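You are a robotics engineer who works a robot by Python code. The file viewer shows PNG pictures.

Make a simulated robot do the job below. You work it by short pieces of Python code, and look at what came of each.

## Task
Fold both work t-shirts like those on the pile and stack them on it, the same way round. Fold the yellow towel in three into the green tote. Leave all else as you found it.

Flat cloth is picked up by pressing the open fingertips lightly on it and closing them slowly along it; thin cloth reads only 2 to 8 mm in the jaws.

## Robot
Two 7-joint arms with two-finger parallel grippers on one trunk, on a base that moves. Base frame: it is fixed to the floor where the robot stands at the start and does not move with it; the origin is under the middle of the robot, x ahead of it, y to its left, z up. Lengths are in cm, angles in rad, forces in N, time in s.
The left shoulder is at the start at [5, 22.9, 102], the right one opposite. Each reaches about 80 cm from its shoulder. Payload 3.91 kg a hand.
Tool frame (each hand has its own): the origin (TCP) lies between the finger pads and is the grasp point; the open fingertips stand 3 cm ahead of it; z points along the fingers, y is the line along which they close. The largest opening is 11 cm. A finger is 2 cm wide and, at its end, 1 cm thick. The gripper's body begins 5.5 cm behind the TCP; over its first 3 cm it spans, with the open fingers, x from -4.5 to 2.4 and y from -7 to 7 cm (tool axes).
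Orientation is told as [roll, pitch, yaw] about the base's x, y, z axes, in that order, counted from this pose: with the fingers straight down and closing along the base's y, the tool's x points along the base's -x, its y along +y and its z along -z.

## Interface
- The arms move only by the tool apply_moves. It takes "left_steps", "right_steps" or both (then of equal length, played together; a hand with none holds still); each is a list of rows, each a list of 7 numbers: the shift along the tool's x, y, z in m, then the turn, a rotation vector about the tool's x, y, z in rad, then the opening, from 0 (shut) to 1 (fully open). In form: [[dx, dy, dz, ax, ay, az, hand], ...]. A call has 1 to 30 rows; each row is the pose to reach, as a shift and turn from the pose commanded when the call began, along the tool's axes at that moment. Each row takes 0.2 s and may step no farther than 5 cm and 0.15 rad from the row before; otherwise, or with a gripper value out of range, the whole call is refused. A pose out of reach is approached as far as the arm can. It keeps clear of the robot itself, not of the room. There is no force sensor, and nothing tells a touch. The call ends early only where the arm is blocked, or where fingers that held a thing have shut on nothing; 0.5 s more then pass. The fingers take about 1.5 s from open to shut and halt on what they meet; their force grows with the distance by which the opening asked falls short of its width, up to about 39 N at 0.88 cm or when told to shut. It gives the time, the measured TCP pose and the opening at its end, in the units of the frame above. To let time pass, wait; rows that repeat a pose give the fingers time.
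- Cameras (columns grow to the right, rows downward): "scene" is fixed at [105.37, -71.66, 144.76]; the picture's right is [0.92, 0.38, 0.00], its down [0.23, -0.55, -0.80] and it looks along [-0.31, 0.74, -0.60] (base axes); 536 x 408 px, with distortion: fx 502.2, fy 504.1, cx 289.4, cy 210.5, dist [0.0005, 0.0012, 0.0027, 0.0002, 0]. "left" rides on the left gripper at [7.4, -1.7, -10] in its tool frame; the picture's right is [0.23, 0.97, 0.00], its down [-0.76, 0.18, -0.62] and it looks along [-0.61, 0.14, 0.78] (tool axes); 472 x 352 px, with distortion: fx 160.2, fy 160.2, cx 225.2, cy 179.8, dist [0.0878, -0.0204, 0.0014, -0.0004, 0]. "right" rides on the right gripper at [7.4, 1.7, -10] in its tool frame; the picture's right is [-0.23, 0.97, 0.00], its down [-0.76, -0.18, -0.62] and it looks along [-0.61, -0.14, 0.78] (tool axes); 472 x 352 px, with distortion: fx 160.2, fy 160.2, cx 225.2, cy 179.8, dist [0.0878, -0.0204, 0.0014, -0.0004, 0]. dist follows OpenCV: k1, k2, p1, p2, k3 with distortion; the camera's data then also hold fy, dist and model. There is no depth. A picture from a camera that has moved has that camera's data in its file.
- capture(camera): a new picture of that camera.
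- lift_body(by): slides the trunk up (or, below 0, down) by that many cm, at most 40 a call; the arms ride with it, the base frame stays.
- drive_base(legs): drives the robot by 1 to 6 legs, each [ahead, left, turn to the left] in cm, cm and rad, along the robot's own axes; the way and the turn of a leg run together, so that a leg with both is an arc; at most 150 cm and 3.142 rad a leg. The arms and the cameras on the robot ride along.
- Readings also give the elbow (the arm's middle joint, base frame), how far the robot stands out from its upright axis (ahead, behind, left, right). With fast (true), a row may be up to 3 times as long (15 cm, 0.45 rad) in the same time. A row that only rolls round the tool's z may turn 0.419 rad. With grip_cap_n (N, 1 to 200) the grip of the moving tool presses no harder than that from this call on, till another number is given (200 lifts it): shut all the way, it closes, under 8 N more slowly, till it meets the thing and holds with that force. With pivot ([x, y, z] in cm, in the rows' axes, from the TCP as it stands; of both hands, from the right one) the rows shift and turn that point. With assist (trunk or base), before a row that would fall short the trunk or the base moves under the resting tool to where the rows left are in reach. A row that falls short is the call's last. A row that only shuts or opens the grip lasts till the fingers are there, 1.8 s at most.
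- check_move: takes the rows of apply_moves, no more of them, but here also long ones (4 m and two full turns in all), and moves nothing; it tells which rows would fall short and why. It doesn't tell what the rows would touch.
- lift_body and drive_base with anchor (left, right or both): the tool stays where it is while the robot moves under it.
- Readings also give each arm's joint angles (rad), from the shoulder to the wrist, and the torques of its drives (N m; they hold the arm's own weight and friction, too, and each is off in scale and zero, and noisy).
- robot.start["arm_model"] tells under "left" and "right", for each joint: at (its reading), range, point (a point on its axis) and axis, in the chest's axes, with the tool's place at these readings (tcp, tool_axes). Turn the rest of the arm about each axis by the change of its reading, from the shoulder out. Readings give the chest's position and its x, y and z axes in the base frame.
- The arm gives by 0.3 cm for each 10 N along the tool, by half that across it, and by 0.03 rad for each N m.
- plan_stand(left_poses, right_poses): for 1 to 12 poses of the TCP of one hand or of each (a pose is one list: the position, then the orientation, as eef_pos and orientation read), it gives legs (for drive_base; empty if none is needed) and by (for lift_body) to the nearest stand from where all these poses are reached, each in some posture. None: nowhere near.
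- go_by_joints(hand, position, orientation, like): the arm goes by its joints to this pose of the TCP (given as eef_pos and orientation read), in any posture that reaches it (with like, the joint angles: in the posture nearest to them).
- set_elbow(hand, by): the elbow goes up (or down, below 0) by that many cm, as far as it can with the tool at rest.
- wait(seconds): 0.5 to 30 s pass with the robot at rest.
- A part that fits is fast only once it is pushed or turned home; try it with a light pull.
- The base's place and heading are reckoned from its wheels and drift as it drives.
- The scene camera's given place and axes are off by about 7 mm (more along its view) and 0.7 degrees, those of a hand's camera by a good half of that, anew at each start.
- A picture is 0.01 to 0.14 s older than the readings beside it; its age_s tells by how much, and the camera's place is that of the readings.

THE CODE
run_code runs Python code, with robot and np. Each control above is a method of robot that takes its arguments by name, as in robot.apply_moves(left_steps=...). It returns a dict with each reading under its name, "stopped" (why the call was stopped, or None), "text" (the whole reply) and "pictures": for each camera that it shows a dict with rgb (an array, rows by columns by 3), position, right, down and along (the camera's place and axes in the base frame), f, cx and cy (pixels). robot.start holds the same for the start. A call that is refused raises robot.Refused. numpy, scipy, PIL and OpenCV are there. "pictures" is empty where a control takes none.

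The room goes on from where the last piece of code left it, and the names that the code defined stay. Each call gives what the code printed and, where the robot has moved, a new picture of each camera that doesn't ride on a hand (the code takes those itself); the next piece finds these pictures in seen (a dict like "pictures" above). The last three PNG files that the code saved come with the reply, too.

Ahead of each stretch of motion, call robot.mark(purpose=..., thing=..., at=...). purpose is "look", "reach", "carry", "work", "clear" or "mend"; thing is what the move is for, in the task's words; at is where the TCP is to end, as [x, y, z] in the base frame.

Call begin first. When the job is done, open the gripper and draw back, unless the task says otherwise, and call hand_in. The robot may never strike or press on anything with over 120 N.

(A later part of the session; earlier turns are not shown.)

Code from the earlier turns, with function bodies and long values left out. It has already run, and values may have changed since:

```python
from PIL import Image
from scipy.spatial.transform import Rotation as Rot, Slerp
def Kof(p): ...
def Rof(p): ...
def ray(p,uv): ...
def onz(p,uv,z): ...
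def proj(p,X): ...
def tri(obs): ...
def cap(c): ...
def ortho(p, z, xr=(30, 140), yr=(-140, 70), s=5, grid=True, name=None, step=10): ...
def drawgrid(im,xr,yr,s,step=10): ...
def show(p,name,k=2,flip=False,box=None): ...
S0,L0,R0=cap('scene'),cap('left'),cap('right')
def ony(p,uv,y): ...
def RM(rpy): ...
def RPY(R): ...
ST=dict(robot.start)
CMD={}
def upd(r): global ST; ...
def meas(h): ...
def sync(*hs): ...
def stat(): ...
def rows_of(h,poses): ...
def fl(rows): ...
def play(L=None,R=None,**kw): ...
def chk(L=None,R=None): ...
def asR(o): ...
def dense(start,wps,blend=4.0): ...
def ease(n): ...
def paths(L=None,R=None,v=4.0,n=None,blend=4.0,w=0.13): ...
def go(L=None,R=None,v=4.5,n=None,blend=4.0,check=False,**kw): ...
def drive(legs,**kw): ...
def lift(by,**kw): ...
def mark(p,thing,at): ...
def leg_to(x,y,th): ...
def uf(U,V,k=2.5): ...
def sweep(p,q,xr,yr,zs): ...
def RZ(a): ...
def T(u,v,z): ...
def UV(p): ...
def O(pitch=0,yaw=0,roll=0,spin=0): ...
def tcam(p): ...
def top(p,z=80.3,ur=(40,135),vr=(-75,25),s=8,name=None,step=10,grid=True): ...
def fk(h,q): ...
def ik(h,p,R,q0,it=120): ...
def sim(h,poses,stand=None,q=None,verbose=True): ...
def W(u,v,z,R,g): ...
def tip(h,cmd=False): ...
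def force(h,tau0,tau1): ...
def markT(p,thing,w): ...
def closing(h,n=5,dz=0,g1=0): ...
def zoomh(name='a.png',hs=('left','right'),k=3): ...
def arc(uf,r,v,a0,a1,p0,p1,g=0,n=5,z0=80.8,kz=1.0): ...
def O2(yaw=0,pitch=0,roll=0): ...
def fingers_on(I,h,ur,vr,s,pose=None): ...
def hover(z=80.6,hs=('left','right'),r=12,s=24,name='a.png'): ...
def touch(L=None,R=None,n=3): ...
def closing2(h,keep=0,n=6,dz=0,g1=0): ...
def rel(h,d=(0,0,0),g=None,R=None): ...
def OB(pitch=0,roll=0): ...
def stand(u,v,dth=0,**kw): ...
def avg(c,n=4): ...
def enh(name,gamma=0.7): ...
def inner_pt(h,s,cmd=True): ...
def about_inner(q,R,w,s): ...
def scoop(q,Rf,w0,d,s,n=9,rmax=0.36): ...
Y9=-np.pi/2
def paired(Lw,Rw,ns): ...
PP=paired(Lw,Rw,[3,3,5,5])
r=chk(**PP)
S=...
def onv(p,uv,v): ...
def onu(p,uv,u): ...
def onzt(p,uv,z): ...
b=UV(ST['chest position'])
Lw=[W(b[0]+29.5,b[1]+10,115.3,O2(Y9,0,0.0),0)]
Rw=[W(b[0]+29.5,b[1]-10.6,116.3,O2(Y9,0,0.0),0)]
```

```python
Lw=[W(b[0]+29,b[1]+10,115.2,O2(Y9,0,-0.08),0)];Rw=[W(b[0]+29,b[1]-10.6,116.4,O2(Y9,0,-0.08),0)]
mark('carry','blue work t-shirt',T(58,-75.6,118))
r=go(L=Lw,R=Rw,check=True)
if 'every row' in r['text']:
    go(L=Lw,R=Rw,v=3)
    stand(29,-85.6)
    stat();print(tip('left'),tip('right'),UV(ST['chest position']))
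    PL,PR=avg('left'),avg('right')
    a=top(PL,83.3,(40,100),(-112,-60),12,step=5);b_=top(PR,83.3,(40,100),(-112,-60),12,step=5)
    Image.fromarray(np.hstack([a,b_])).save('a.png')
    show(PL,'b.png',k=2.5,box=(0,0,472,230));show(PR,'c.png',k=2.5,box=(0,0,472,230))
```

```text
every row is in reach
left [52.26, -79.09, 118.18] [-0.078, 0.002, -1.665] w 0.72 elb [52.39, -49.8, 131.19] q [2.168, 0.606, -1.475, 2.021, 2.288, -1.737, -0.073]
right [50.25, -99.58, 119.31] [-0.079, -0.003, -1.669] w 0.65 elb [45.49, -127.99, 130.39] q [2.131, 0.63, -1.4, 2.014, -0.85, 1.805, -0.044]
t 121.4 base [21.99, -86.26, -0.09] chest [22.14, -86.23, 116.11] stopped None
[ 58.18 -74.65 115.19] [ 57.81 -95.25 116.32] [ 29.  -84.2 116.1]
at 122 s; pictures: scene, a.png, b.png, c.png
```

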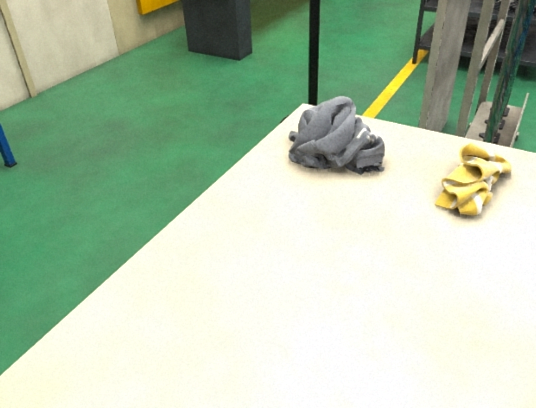

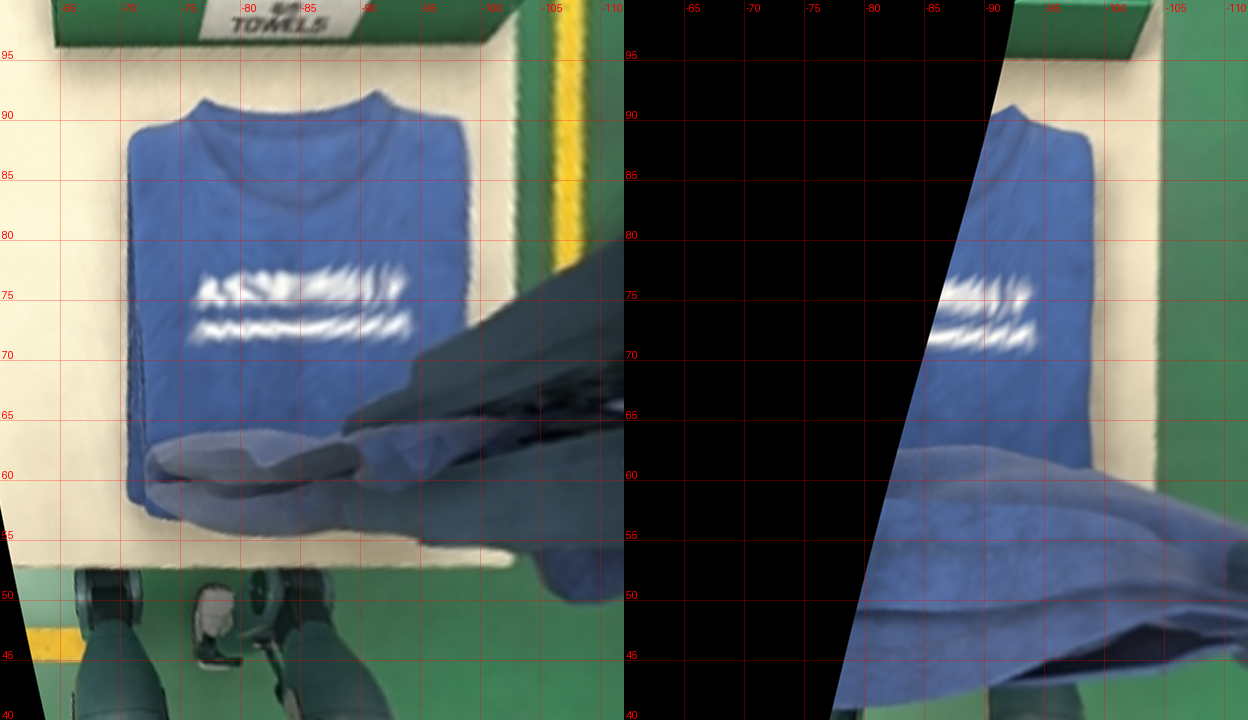

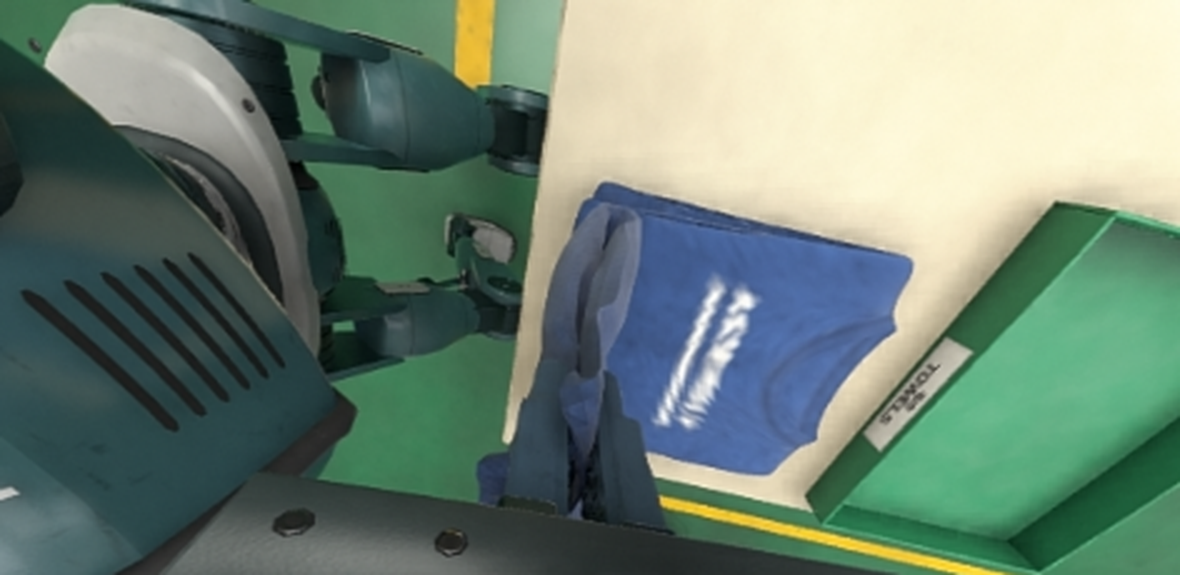

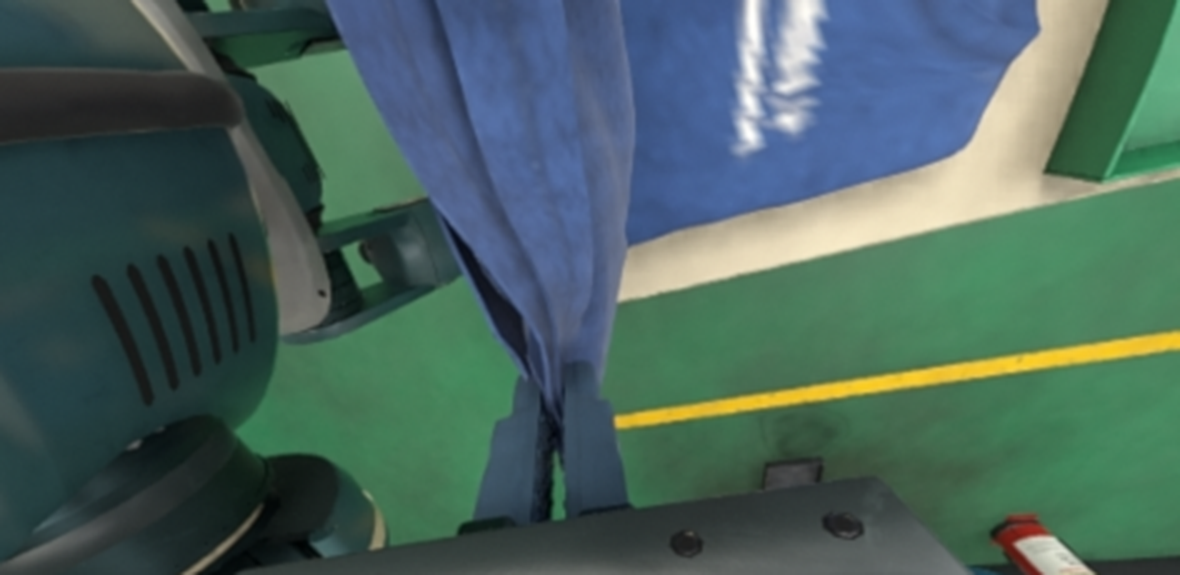

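```python
sync()
Lw=[W(57.5,-74.9,110.2,O2(Y9,0,-0.12),0),W(64,-74.9,107.8,O2(Y9,0,-0.25),0),W(74,-74.9,101,O2(Y9,0,-0.35),0)]
Rw=[W(57.5,-95.5,111.4,O2(Y9,0,-0.12),0),W(64.3,-95.5,108.9,O2(Y9,0,-0.25),0),W(74.8,-95.5,101.8,O2(Y9,0,-0.35),0)]
markT('carry','blue work t-shirt',W(83.6,-74.9,86,O2(Y9,0,-0.35),0))
r=go(L=Lw,R=Rw,check=True)
if 'every row' in r['text']:
    go(L=Lw,R=Rw,v=3,blend=1.5)
    stat();print(tip('left'),tip('right'))
    PL,PR=avg('left'),avg('right')
    a=top(PL,84,(45,100),(-112,-60),12,step=5);b_=top(PR,84,(45,100),(-112,-60),12,step=5)
    Image.fromarray(np.hstack([a,b_])).save('a.png')
    show(PL,'b.png',k=2.5,box=(0,0,472,230));enh('b.png')
```

```text
every row is in reach
left [68.68, -80.62, 103.83] [-0.347, -0.001, -1.651] w 0.72 elb [58.61, -56.0, 121.81] q [1.775, 0.407, -1.705, 1.388, 2.056, -1.747, -0.572]
right [67.96, -101.26, 104.63] [-0.347, 0.0, -1.651] w 0.65 elb [52.78, -122.61, 120.88] q [1.74, 0.414, -1.634, 1.337, -1.14, 1.82, -0.616]
t 124.8 base [21.99, -86.27, -0.09] chest [22.13, -86.25, 116.13] stopped None
[ 73.88 -74.88 101.01] [ 74.81 -95.5  101.81]
at 125 s; pictures: scene, a.png, b.png
```

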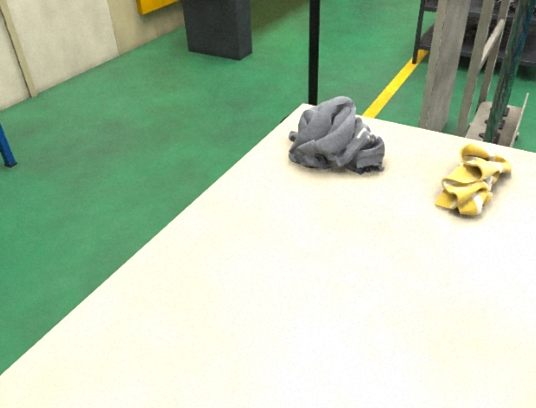

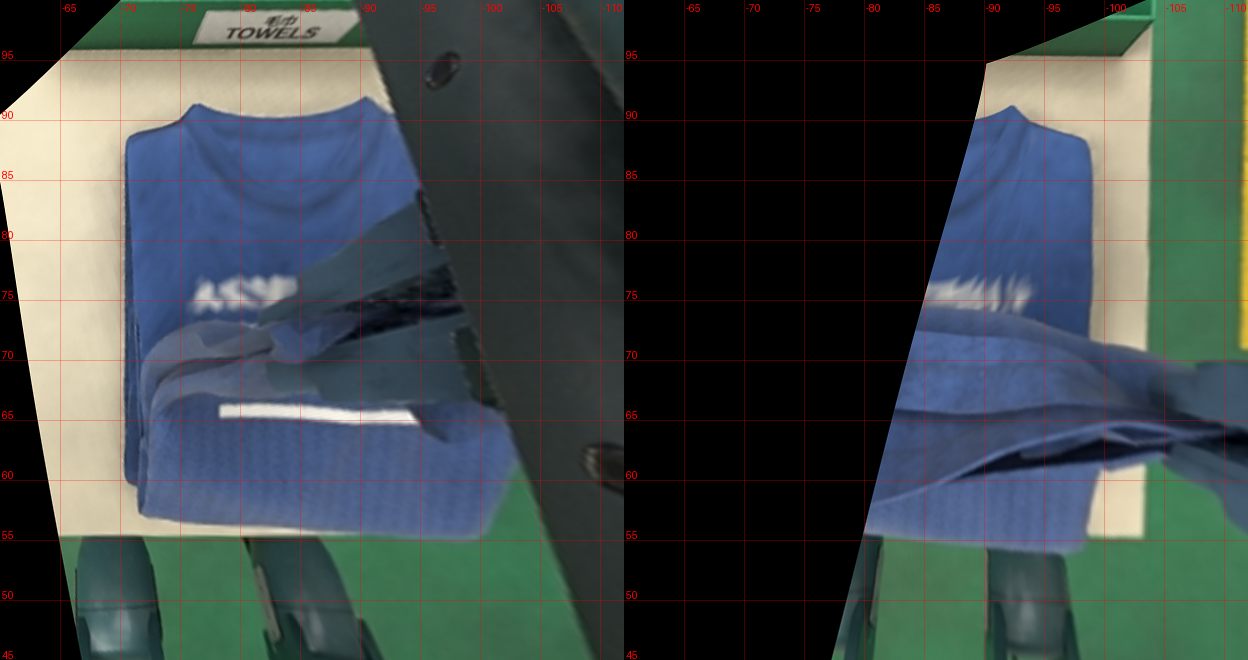

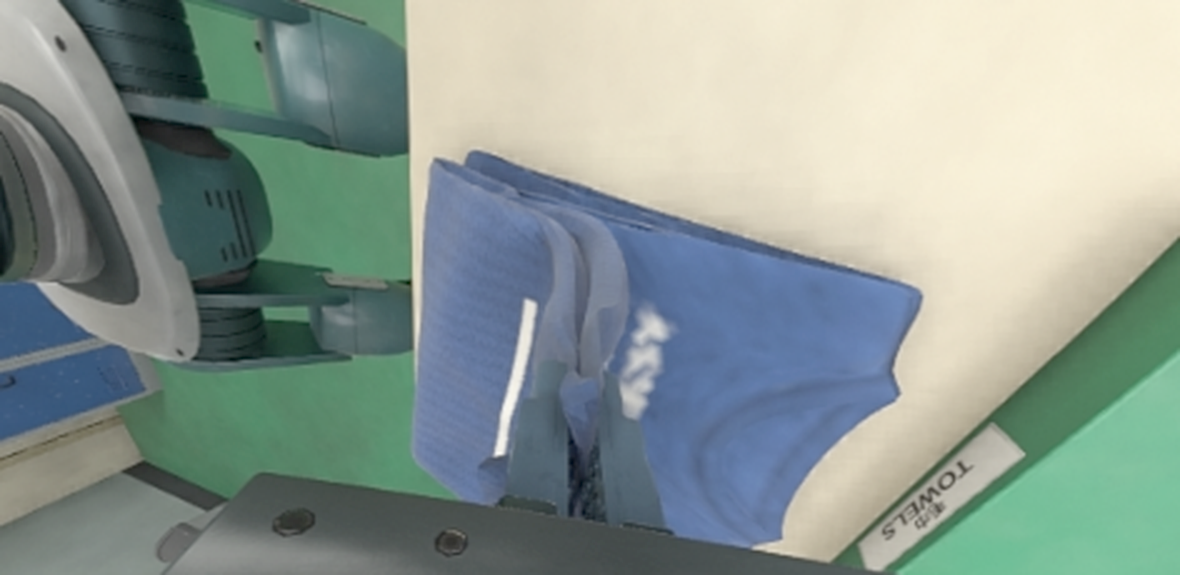

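```python
Lw=[W(80.5,-74.9,93.5,O2(Y9,0,-0.38),0),W(83.7,-74.9,86.3,O2(Y9,0,-0.42),0)]
Rw=[W(81.7,-95.5,93.6,O2(Y9,0,-0.38),0),W(85.2,-95.5,85.9,O2(Y9,0,-0.38),0)]
r=go(L=Lw,R=Rw,check=True)
if 'every row' in r['text']:
    go(L=Lw,R=Rw,v=3,blend=1.5)
    stat();print(tip('left'),tip('right'))
    PL,PR=avg('left'),avg('right')
    a=top(PL,85,(45,100),(-112,-60),12,step=5);b_=top(PR,85,(45,100),(-112,-60),12,step=5)
    Image.fromarray(np.hstack([a,b_])).save('a.png')
    show(PL,'b.png',k=2.5,box=(0,0,472,230));enh('b.png');show(PR,'c.png',k=2.5,box=(0,0,472,230));enh('c.png')
```

```text
right hand would fall short: row 6 (row 6: the arm is stretched; short by 0.6 cm and 0.0 rad; the last pose is in reach with the trunk moved by -5.0 cm; with assist the robot looks for a place from which the rows are in reach)
at 125 s; pictures: scene
```

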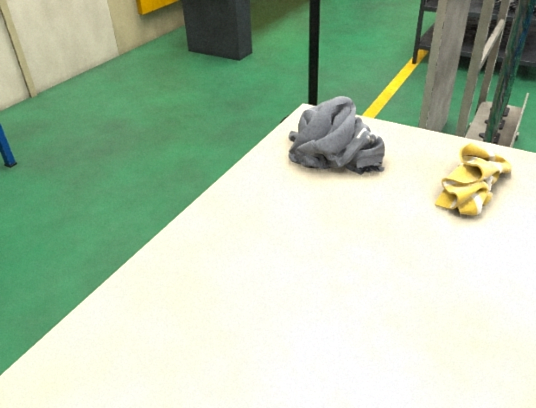

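```python
Lw=[W(80.5,-74.9,93.5,O2(Y9,0,-0.38),0),W(83.7,-74.9,86.3,O2(Y9,0,-0.42),0)]
Rw=[W(81.7,-95.5,93.6,O2(Y9,0,-0.33),0),W(85.2,-95.5,85.9,O2(Y9,0,-0.29),0)]
r=go(L=Lw,R=Rw,check=True)
if 'every row' in r['text']:
    go(L=Lw,R=Rw,v=3,blend=1.5)
    stat();print(tip('left'),tip('right'))
    PL,PR=avg('left'),avg('right')
    a=top(PL,85,(45,100),(-112,-60),12,step=5);b_=top(PR,85,(45,100),(-112,-60),12,step=5)
    Image.fromarray(np.hstack([a,b_])).save('a.png')
    show(PL,'b.png',k=2.5,box=(0,0,472,230));enh('b.png');show(PR,'c.png',k=2.5,box=(0,0,472,230));enh('c.png')
```

```text
every row is in reach
left [78.53, -81.45, 89.16] [-0.426, -0.003, -1.651] w 0.74 elb [59.21, -70.32, 111.81] q [1.449, -0.059, -1.819, 0.33, 1.925, -1.772, -1.178]
right [78.12, -102.06, 88.81] [-0.295, 0.002, -1.651] w 0.67 elb [55.79, -112.4, 112.29] q [1.461, 0.072, -1.735, 0.565, -1.346, 1.646, -1.091]
t 127.2 base [21.99, -86.27, -0.09] chest [22.07, -86.22, 116.05] stopped None
[ 83.55 -74.92  86.43] [ 85.15 -95.48  85.94]
at 127 s; pictures: scene, a.png, b.png, c.png
```

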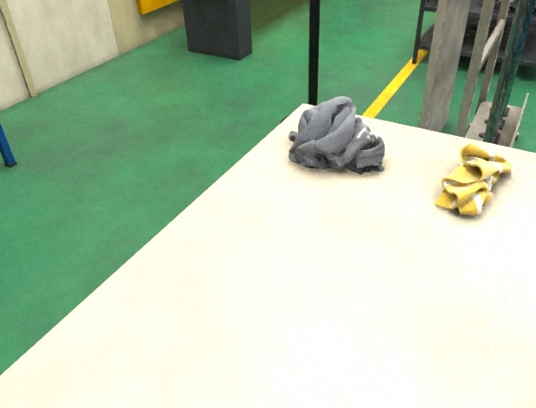

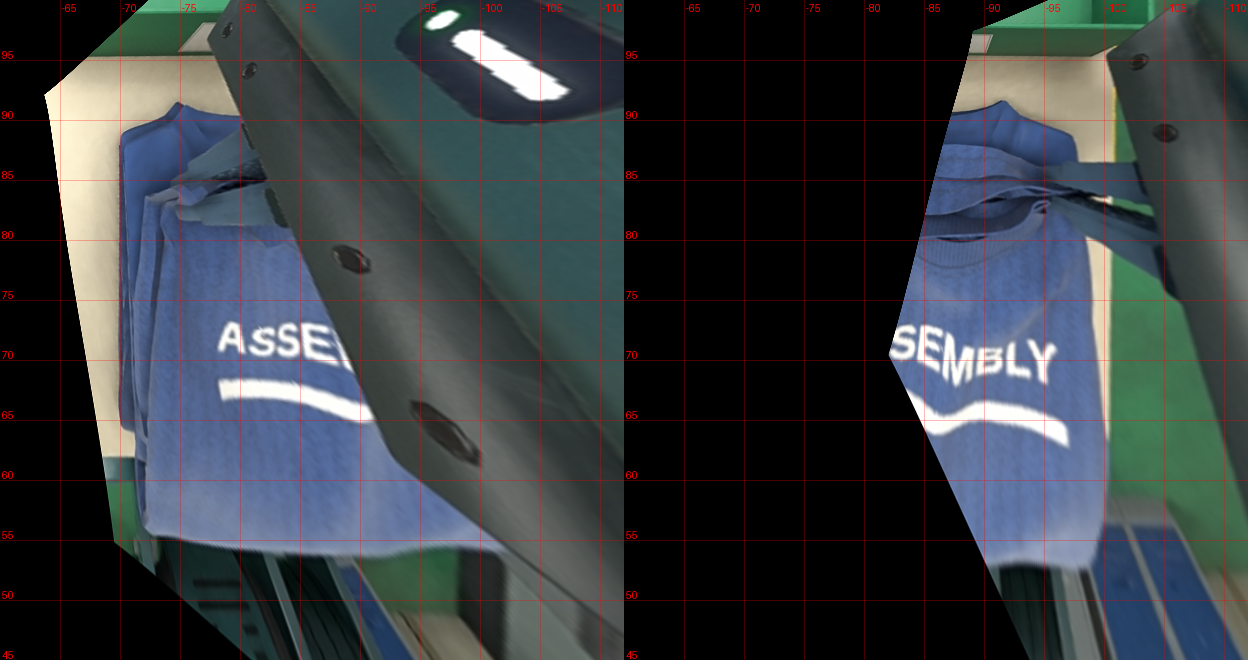

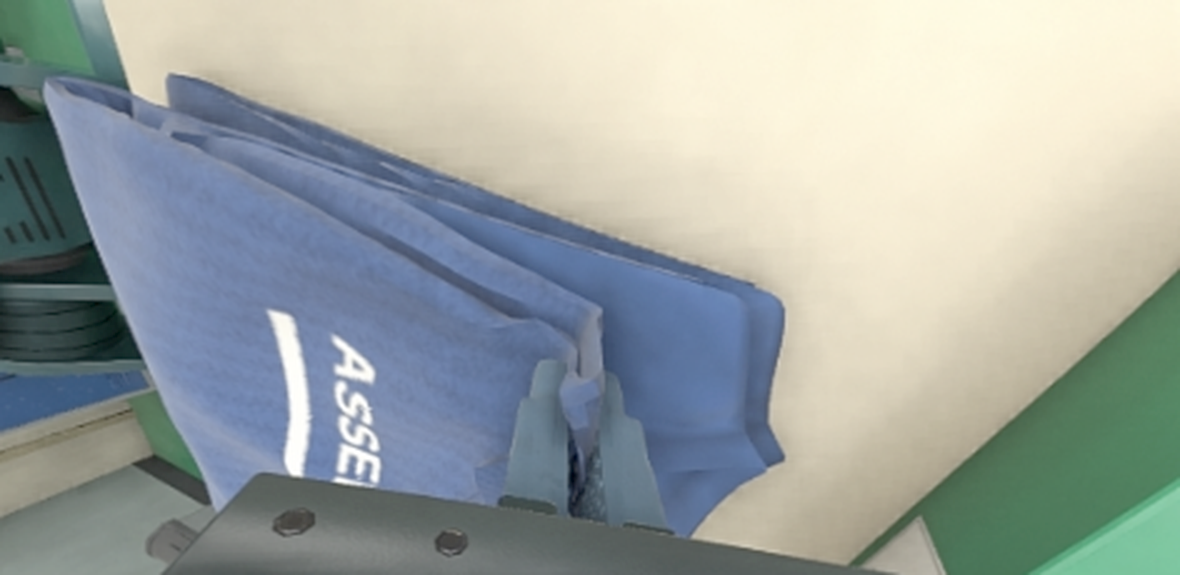

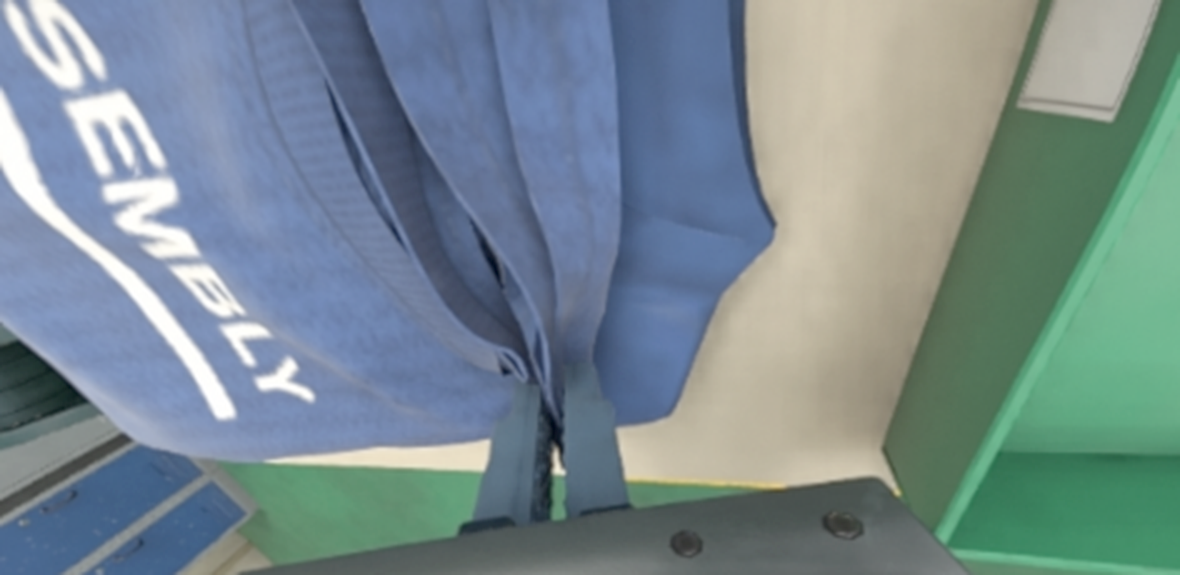

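```python
for n,px in dict(loop=(47,85),loop_low=(75,78),pile_near=(170,78),pile_top_near=(135,95),pile_far=(742,298),pile_far_low=(780,300),hemcorner=(600,312),shoulder=(545,325)).items():
    print(n,[onv(PL,(px[0]/2.5,px[1]/2.5),v) for v in(-71,-72,-73)])
print(tri([(tcam(PL),(262/2.5,400/2.5)),(tcam(PR),(0,110/2.5))]))
show(PL,'b.png',k=8,box=(0,10,130,110));enh('b.png')
```

```text
loop [array([ 63.9, -71. ,  88.5]), array([ 57.3, -72. ,  85.5]), array([ 50.6, -73. ,  82.5])]
loop_low [array([ 61.8, -71. ,  86.6]), array([ 54.6, -72. ,  83.1]), array([ 47.3, -73. ,  79.6])]
pile_near [array([ 57.8, -71. ,  80.8]), array([ 49.4, -72. ,  75.6]), array([ 41. , -73. ,  70.5])]
pile_top_near [array([ 63.7, -71. ,  85.9]), array([ 57. , -72. ,  82.1]), array([ 50.3, -73. ,  78.4])]
pile_far [array([ 87.9, -71. ,  81.8]), array([ 88.1, -72. ,  77. ]), array([ 88.3, -73. ,  72.1])]
pile_far_low [array([ 89.3, -71. ,  80.1]), array([ 89.9, -72. ,  74.8]), array([ 90.4, -73. ,  69.4])]
hemcorner [array([ 84.6, -71. ,  88.6]), array([ 83.9, -72. ,  85.7]), array([ 83.1, -73. ,  82.7])]
shoulder [array([ 84. , -71. ,  90.7]), array([ 83.1, -72. ,  88.4]), array([ 82.2, -73. ,  86. ])]
(array([ 66.29, -83.88,  85.45]), [0.61, 0.61])
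at 127 s; pictures: b.png
```

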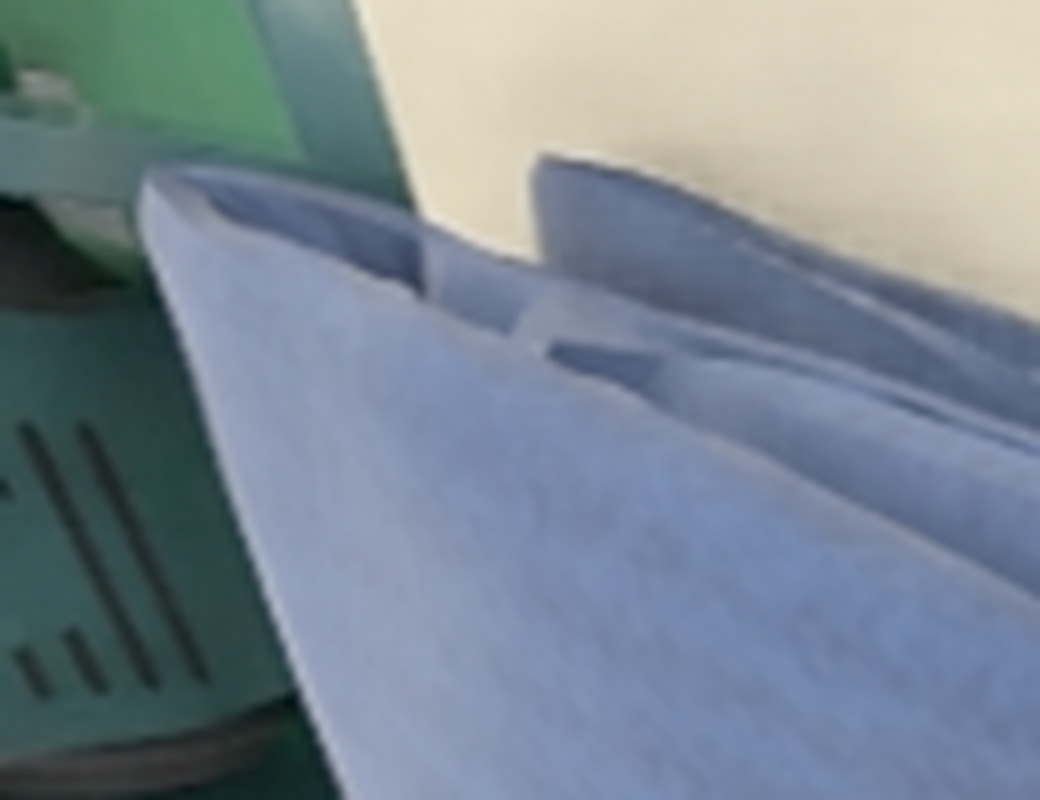

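```python
Lw=[W(84.9,-74.7,86.2,O2(Y9,0,-0.35),0),W(86.0,-74.7,86.4,O2(Y9,0,-0.3),0.25),W(87.3,-74.7,86.5,O2(Y9,0,-0.22),0.38),W(91.5,-74.7,86.6,O2(Y9,0,0.0),0.38),W(90,-74.7,98,O2(Y9,0,0.0),0.4)]
Rw=[W(86.3,-95.3,85.7,O2(Y9,0,-0.24),0),W(87.3,-95.3,85.8,O2(Y9,0,-0.2),0.25),W(88.4,-95.3,85.8,O2(Y9,0,-0.14),0.38),W(91.8,-95.3,85.8,O2(Y9,0,0.04),0.38),W(88,-93,98,O2(Y9,0,0.0),0.4)]
PP=paired(Lw,Rw,[2,2,2,3,4])
r=chk(**PP)
if 'every row' in r['text']:
    markT('clear','blue work t-shirt',Lw[-1])
    play(**PP)
    stat();print(tip('left'),tip('right'))
    PL,PR=avg('left'),avg('right')
    a=top(PL,85,(45,100),(-112,-60),12,step=5);b_=top(PR,85,(45,100),(-112,-60),12,step=5)
    Image.fromarray(np.hstack([a,b_])).save('a.png')
    show(PL,'b.png',k=3,box=(0,0,400,230));enh('b.png');show(PR,'c.png',k=3,box=(0,0,400,230));enh('c.png')
```

```text
every row is in reach
left [83.69, -81.6, 101.0] [-0.002, -0.003, -1.651] w 4.48 elb [59.81, -63.32, 120.9] q [1.742, 0.169, -1.822, 0.826, 1.85, -1.524, -0.934]
right [80.36, -99.77, 101.06] [0.0, 0.0, -1.649] w 4.45 elb [55.22, -116.19, 119.9] q [1.703, 0.195, -1.7, 0.937, -1.405, 1.566, -0.846]
t 132.7 base [21.99, -86.27, -0.09] chest [22.16, -86.23, 116.08] stopped None
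[ 89.94 -74.66  98.  ] [ 88.08 -93.03  98.06]
at 133 s; pictures: scene, a.png, b.png, c.png
```

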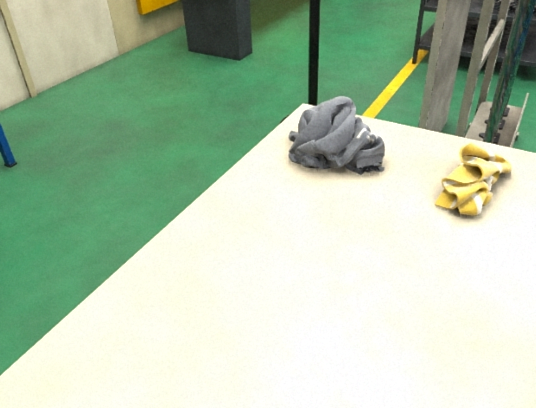

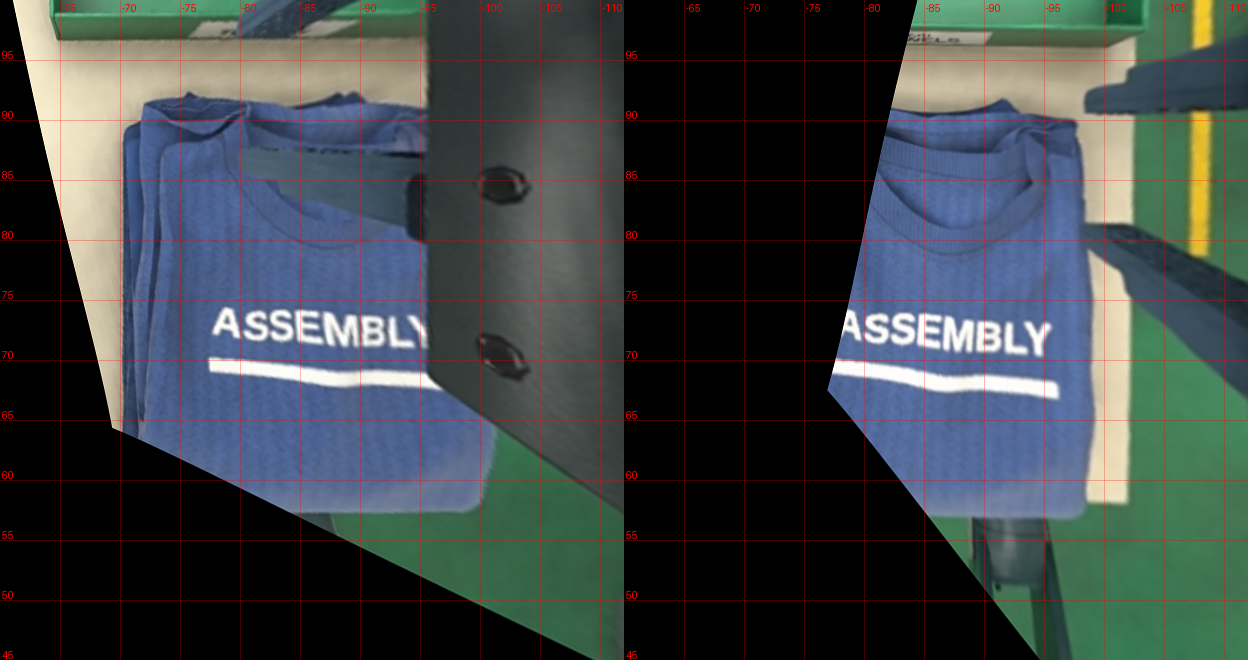

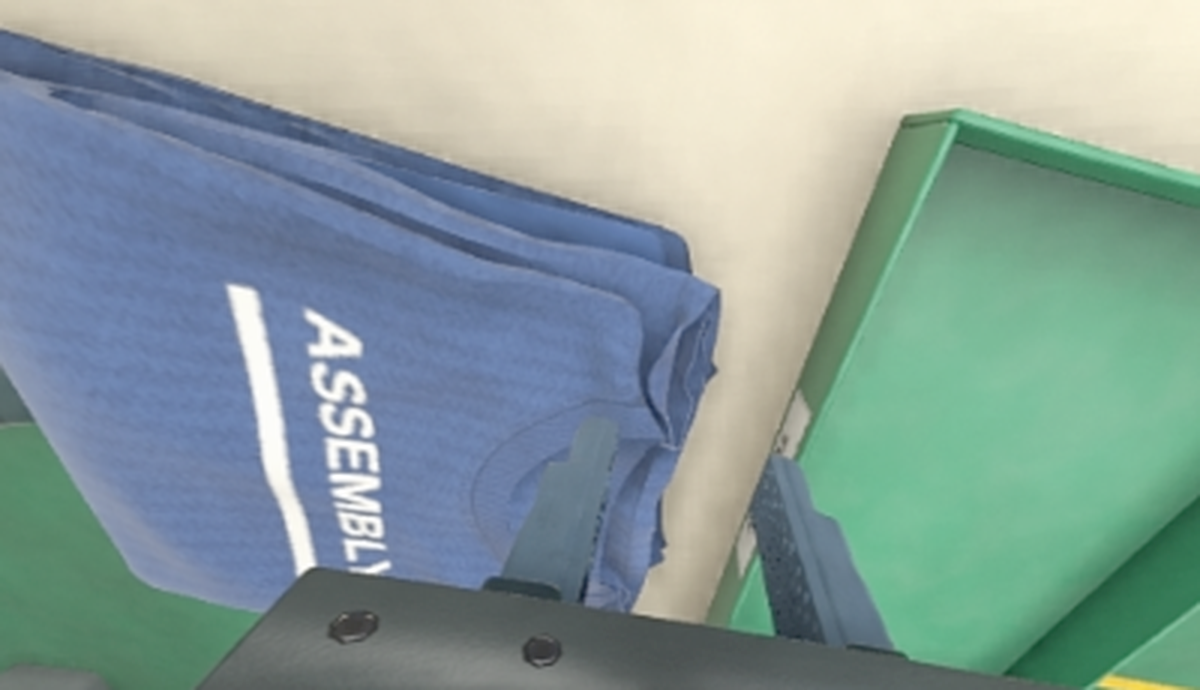

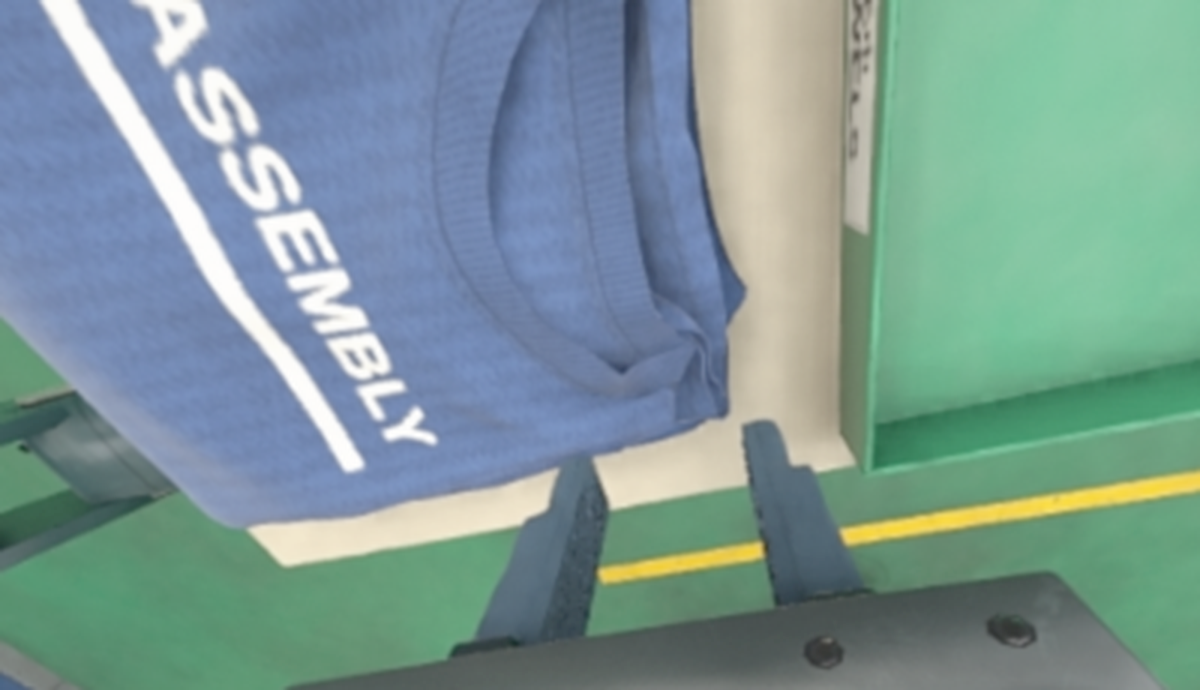

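```python
b=UV(ST['chest position'])
Lw=[W(b[0]+40,b[1]+24,110,O(-0.15),0.55)];Rw=[W(b[0]+40,b[1]-16,110,O(-0.15),0.55)]
mark('clear','blue work t-shirt',Lw[0][0])
r=go(L=Lw,R=Rw,check=True)
if 'every row' in r['text']:
    go(L=Lw,R=Rw)
    PLp,PRp=avg('left'),avg('right')
    mark('reach','grey work t-shirt',T(62,49,113))
    stand(22,25)
    stat();print(tip('left'),tip('right'),UV(ST['chest position']))
    GL,GR,GS=avg('left'),avg('right'),avg('scene')
    show(GL,'a.png',k=3,flip=True,box=(40,0,440,220));show(GR,'b.png',k=3,flip=True,box=(72,0,472,220));show(GS,'c.png',k=9,box=(275,85,400,185))
```

```text
every row is in reach
left [65.46, 44.56, 112.96] [0.0, -0.153, -0.075] w 5.87 elb [47.21, 70.21, 127.22] q [2.276, 1.023, -1.861, 2.051, 1.902, -1.609, 1.002]
right [62.53, 4.68, 112.99] [-0.002, -0.154, -0.075] w 6.16 elb [47.0, -21.69, 125.62] q [1.983, 0.778, -1.518, 2.007, -1.304, 1.703, -1.899]
t 146.1 base [24.27, 23.9, -0.08] chest [24.27, 23.64, 116.16] stopped None
[ 62.15  49.65 110.  ] [ 62.42   9.66 110.03] [ 22.3  25.5 116.2]
at 146 s; pictures: scene, a.png, b.png, c.png
```

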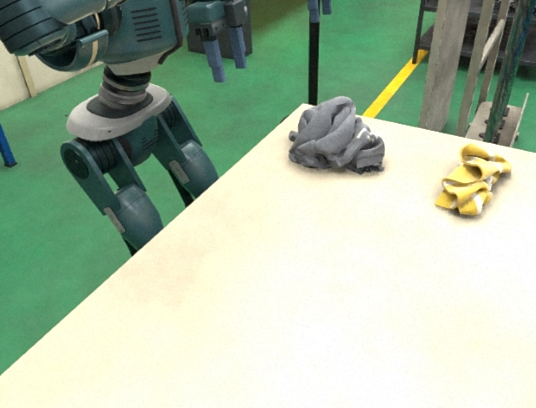

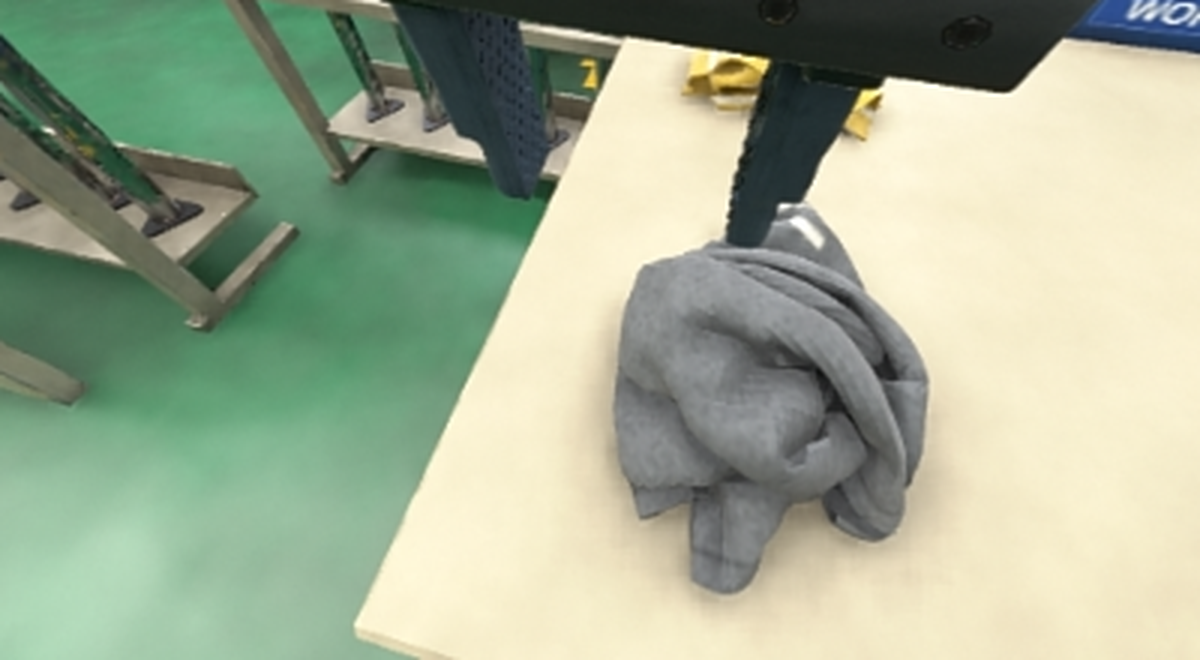

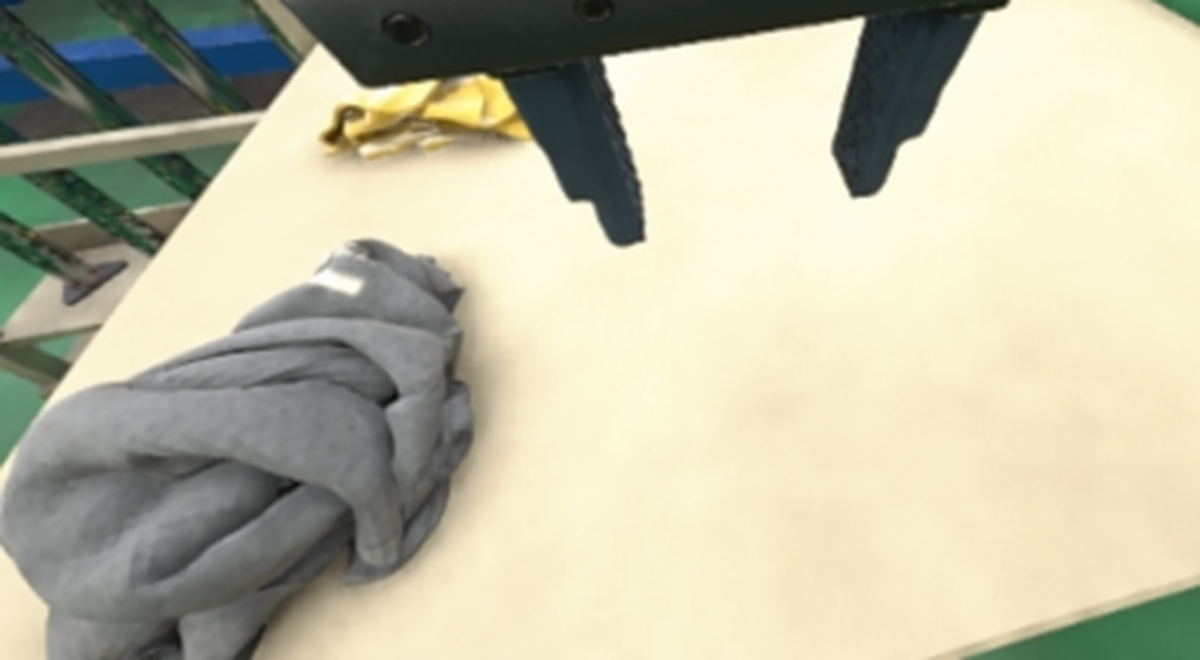

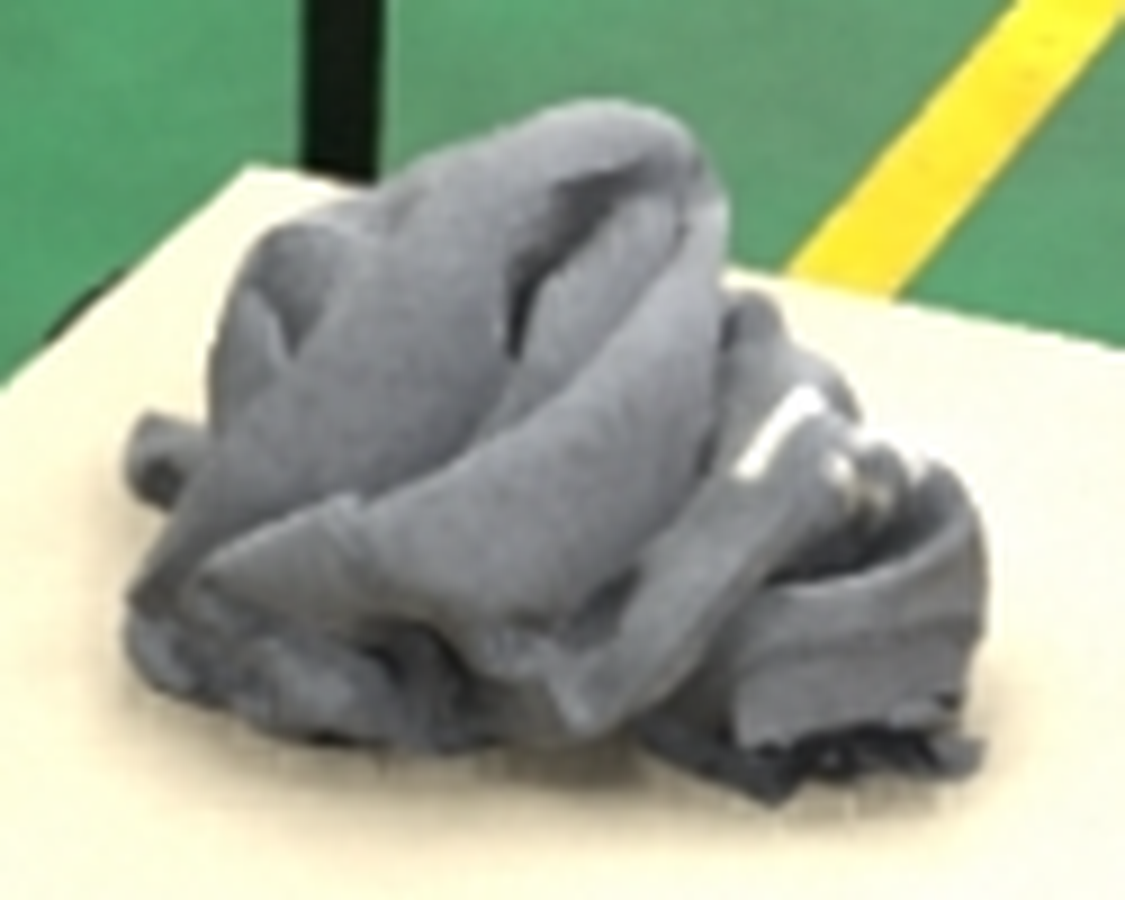

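```python
def stretch(name,lo=30,hi=190):
    a=np.array(Image.open(name)).astype(float);Image.fromarray(np.clip((a-lo)/(hi-lo)*255,0,255).astype(np.uint8)).save(name)
GL,GR,GS=avg('left',10),avg('right',10),avg('scene',10)
show(GL,'a.png',k=8,flip=True,box=(120,10,250,160));stretch('a.png')
show(GR,'b.png',k=6,flip=True,box=(300,0,472,150));stretch('b.png')
a=top(GL,82,(50,95),(22,68),14,step=5);b_=top(GS,82,(50,95),(22,68),14,step=5)
Image.fromarray(np.hstack([a,b_])).save('c.png')
print(onzt(GL,(440-360/3,220-632/3),80),onzt(S0,(303,103.5),80))
```

```text
[51.2 62.6 80. ] [50.8 63.4 80. ]
at 146 s; pictures: a.png, b.png, c.png
```

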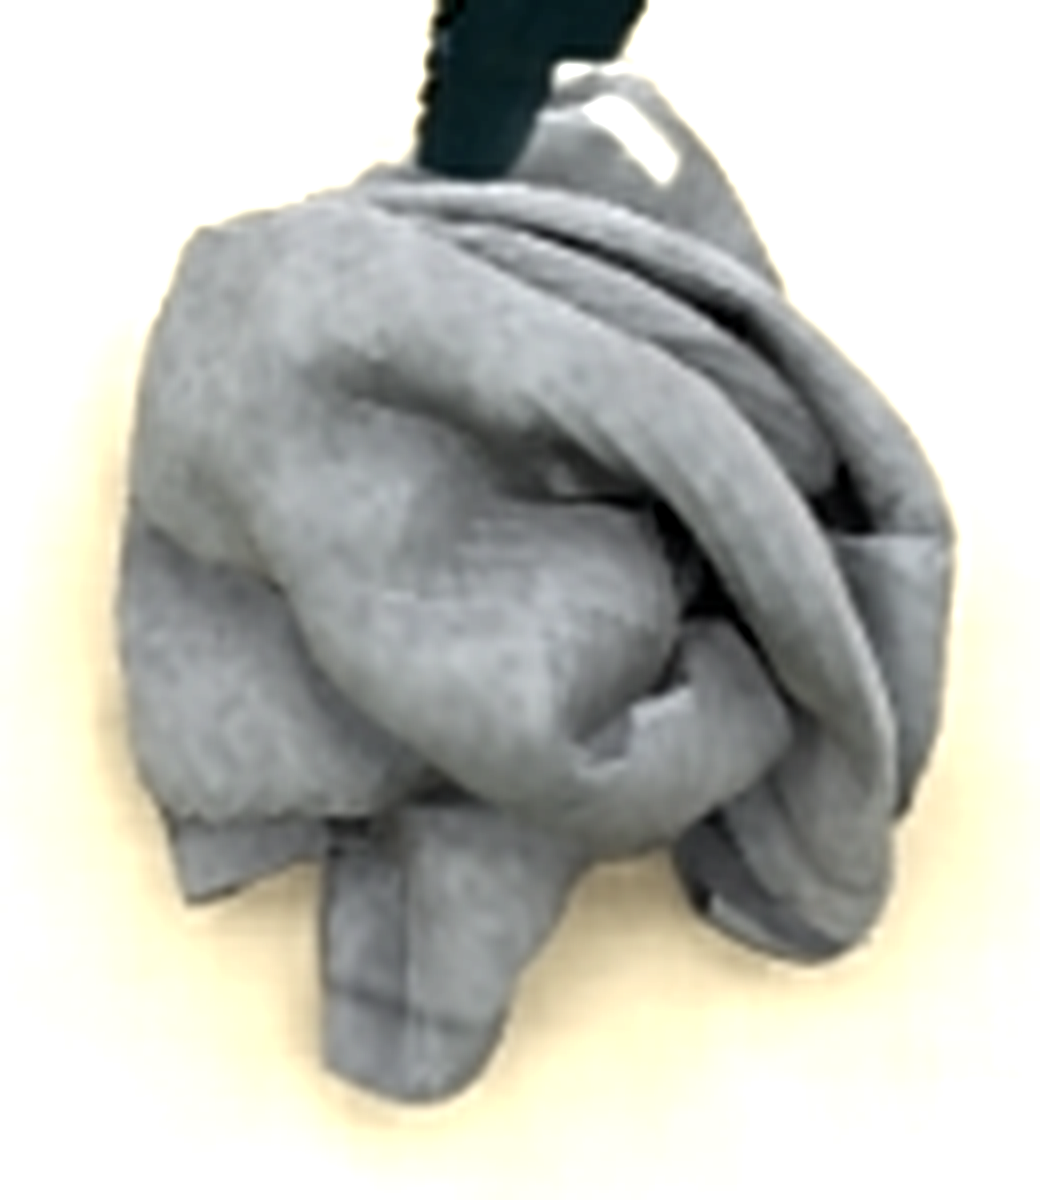

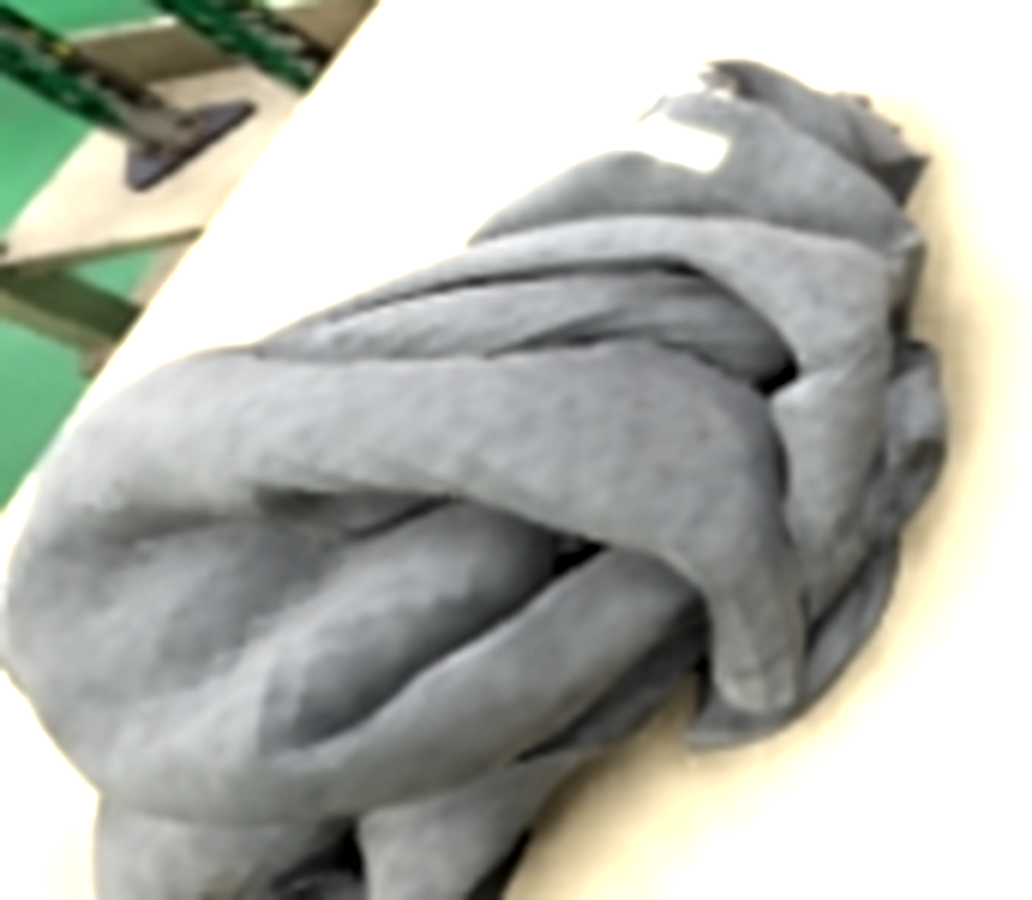

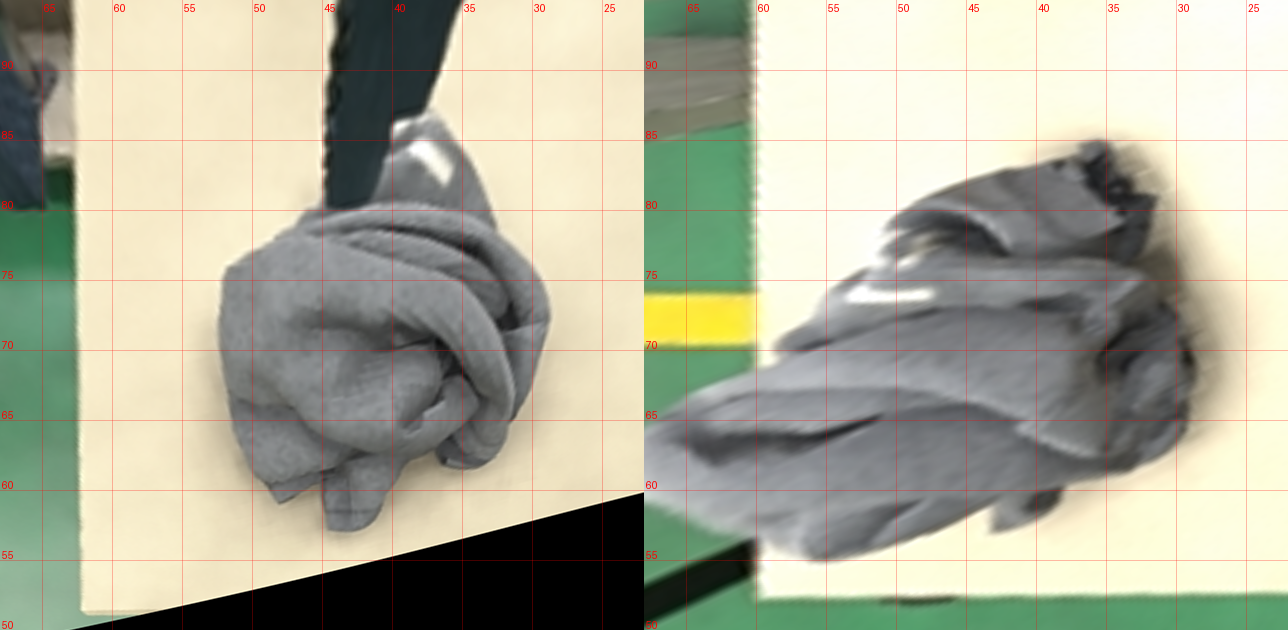

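```python
RL=O(-0.4)
Lw=[W(56.5,44,97,RL,0.52),W(57.8,43,85.5,RL,0.52)]
markT('reach','grey work t-shirt',W(58.5,43,80.8,RL,0.52))
r=go(L=Lw,check=True)
if 'every row' in r['text']:
    go(L=Lw)
    stat();print(tip('left'))
    P=hover(82,hs=('left',),s=36);stretch('a.png')
    PL=avg('left');show(PL,'b.png',k=4,flip=True,box=(90,0,380,220));stretch('b.png',10,170)
```

```text
left hand would fall short: row 5, 6 (row 5: joint 4 at its end (1 is at the shoulder); short by 4.1 cm and 0.035 rad; another posture of the arm reaches the last pose; with assist the robot looks for a place from which the rows are in reach)
at 146 s; pictures: scene
```

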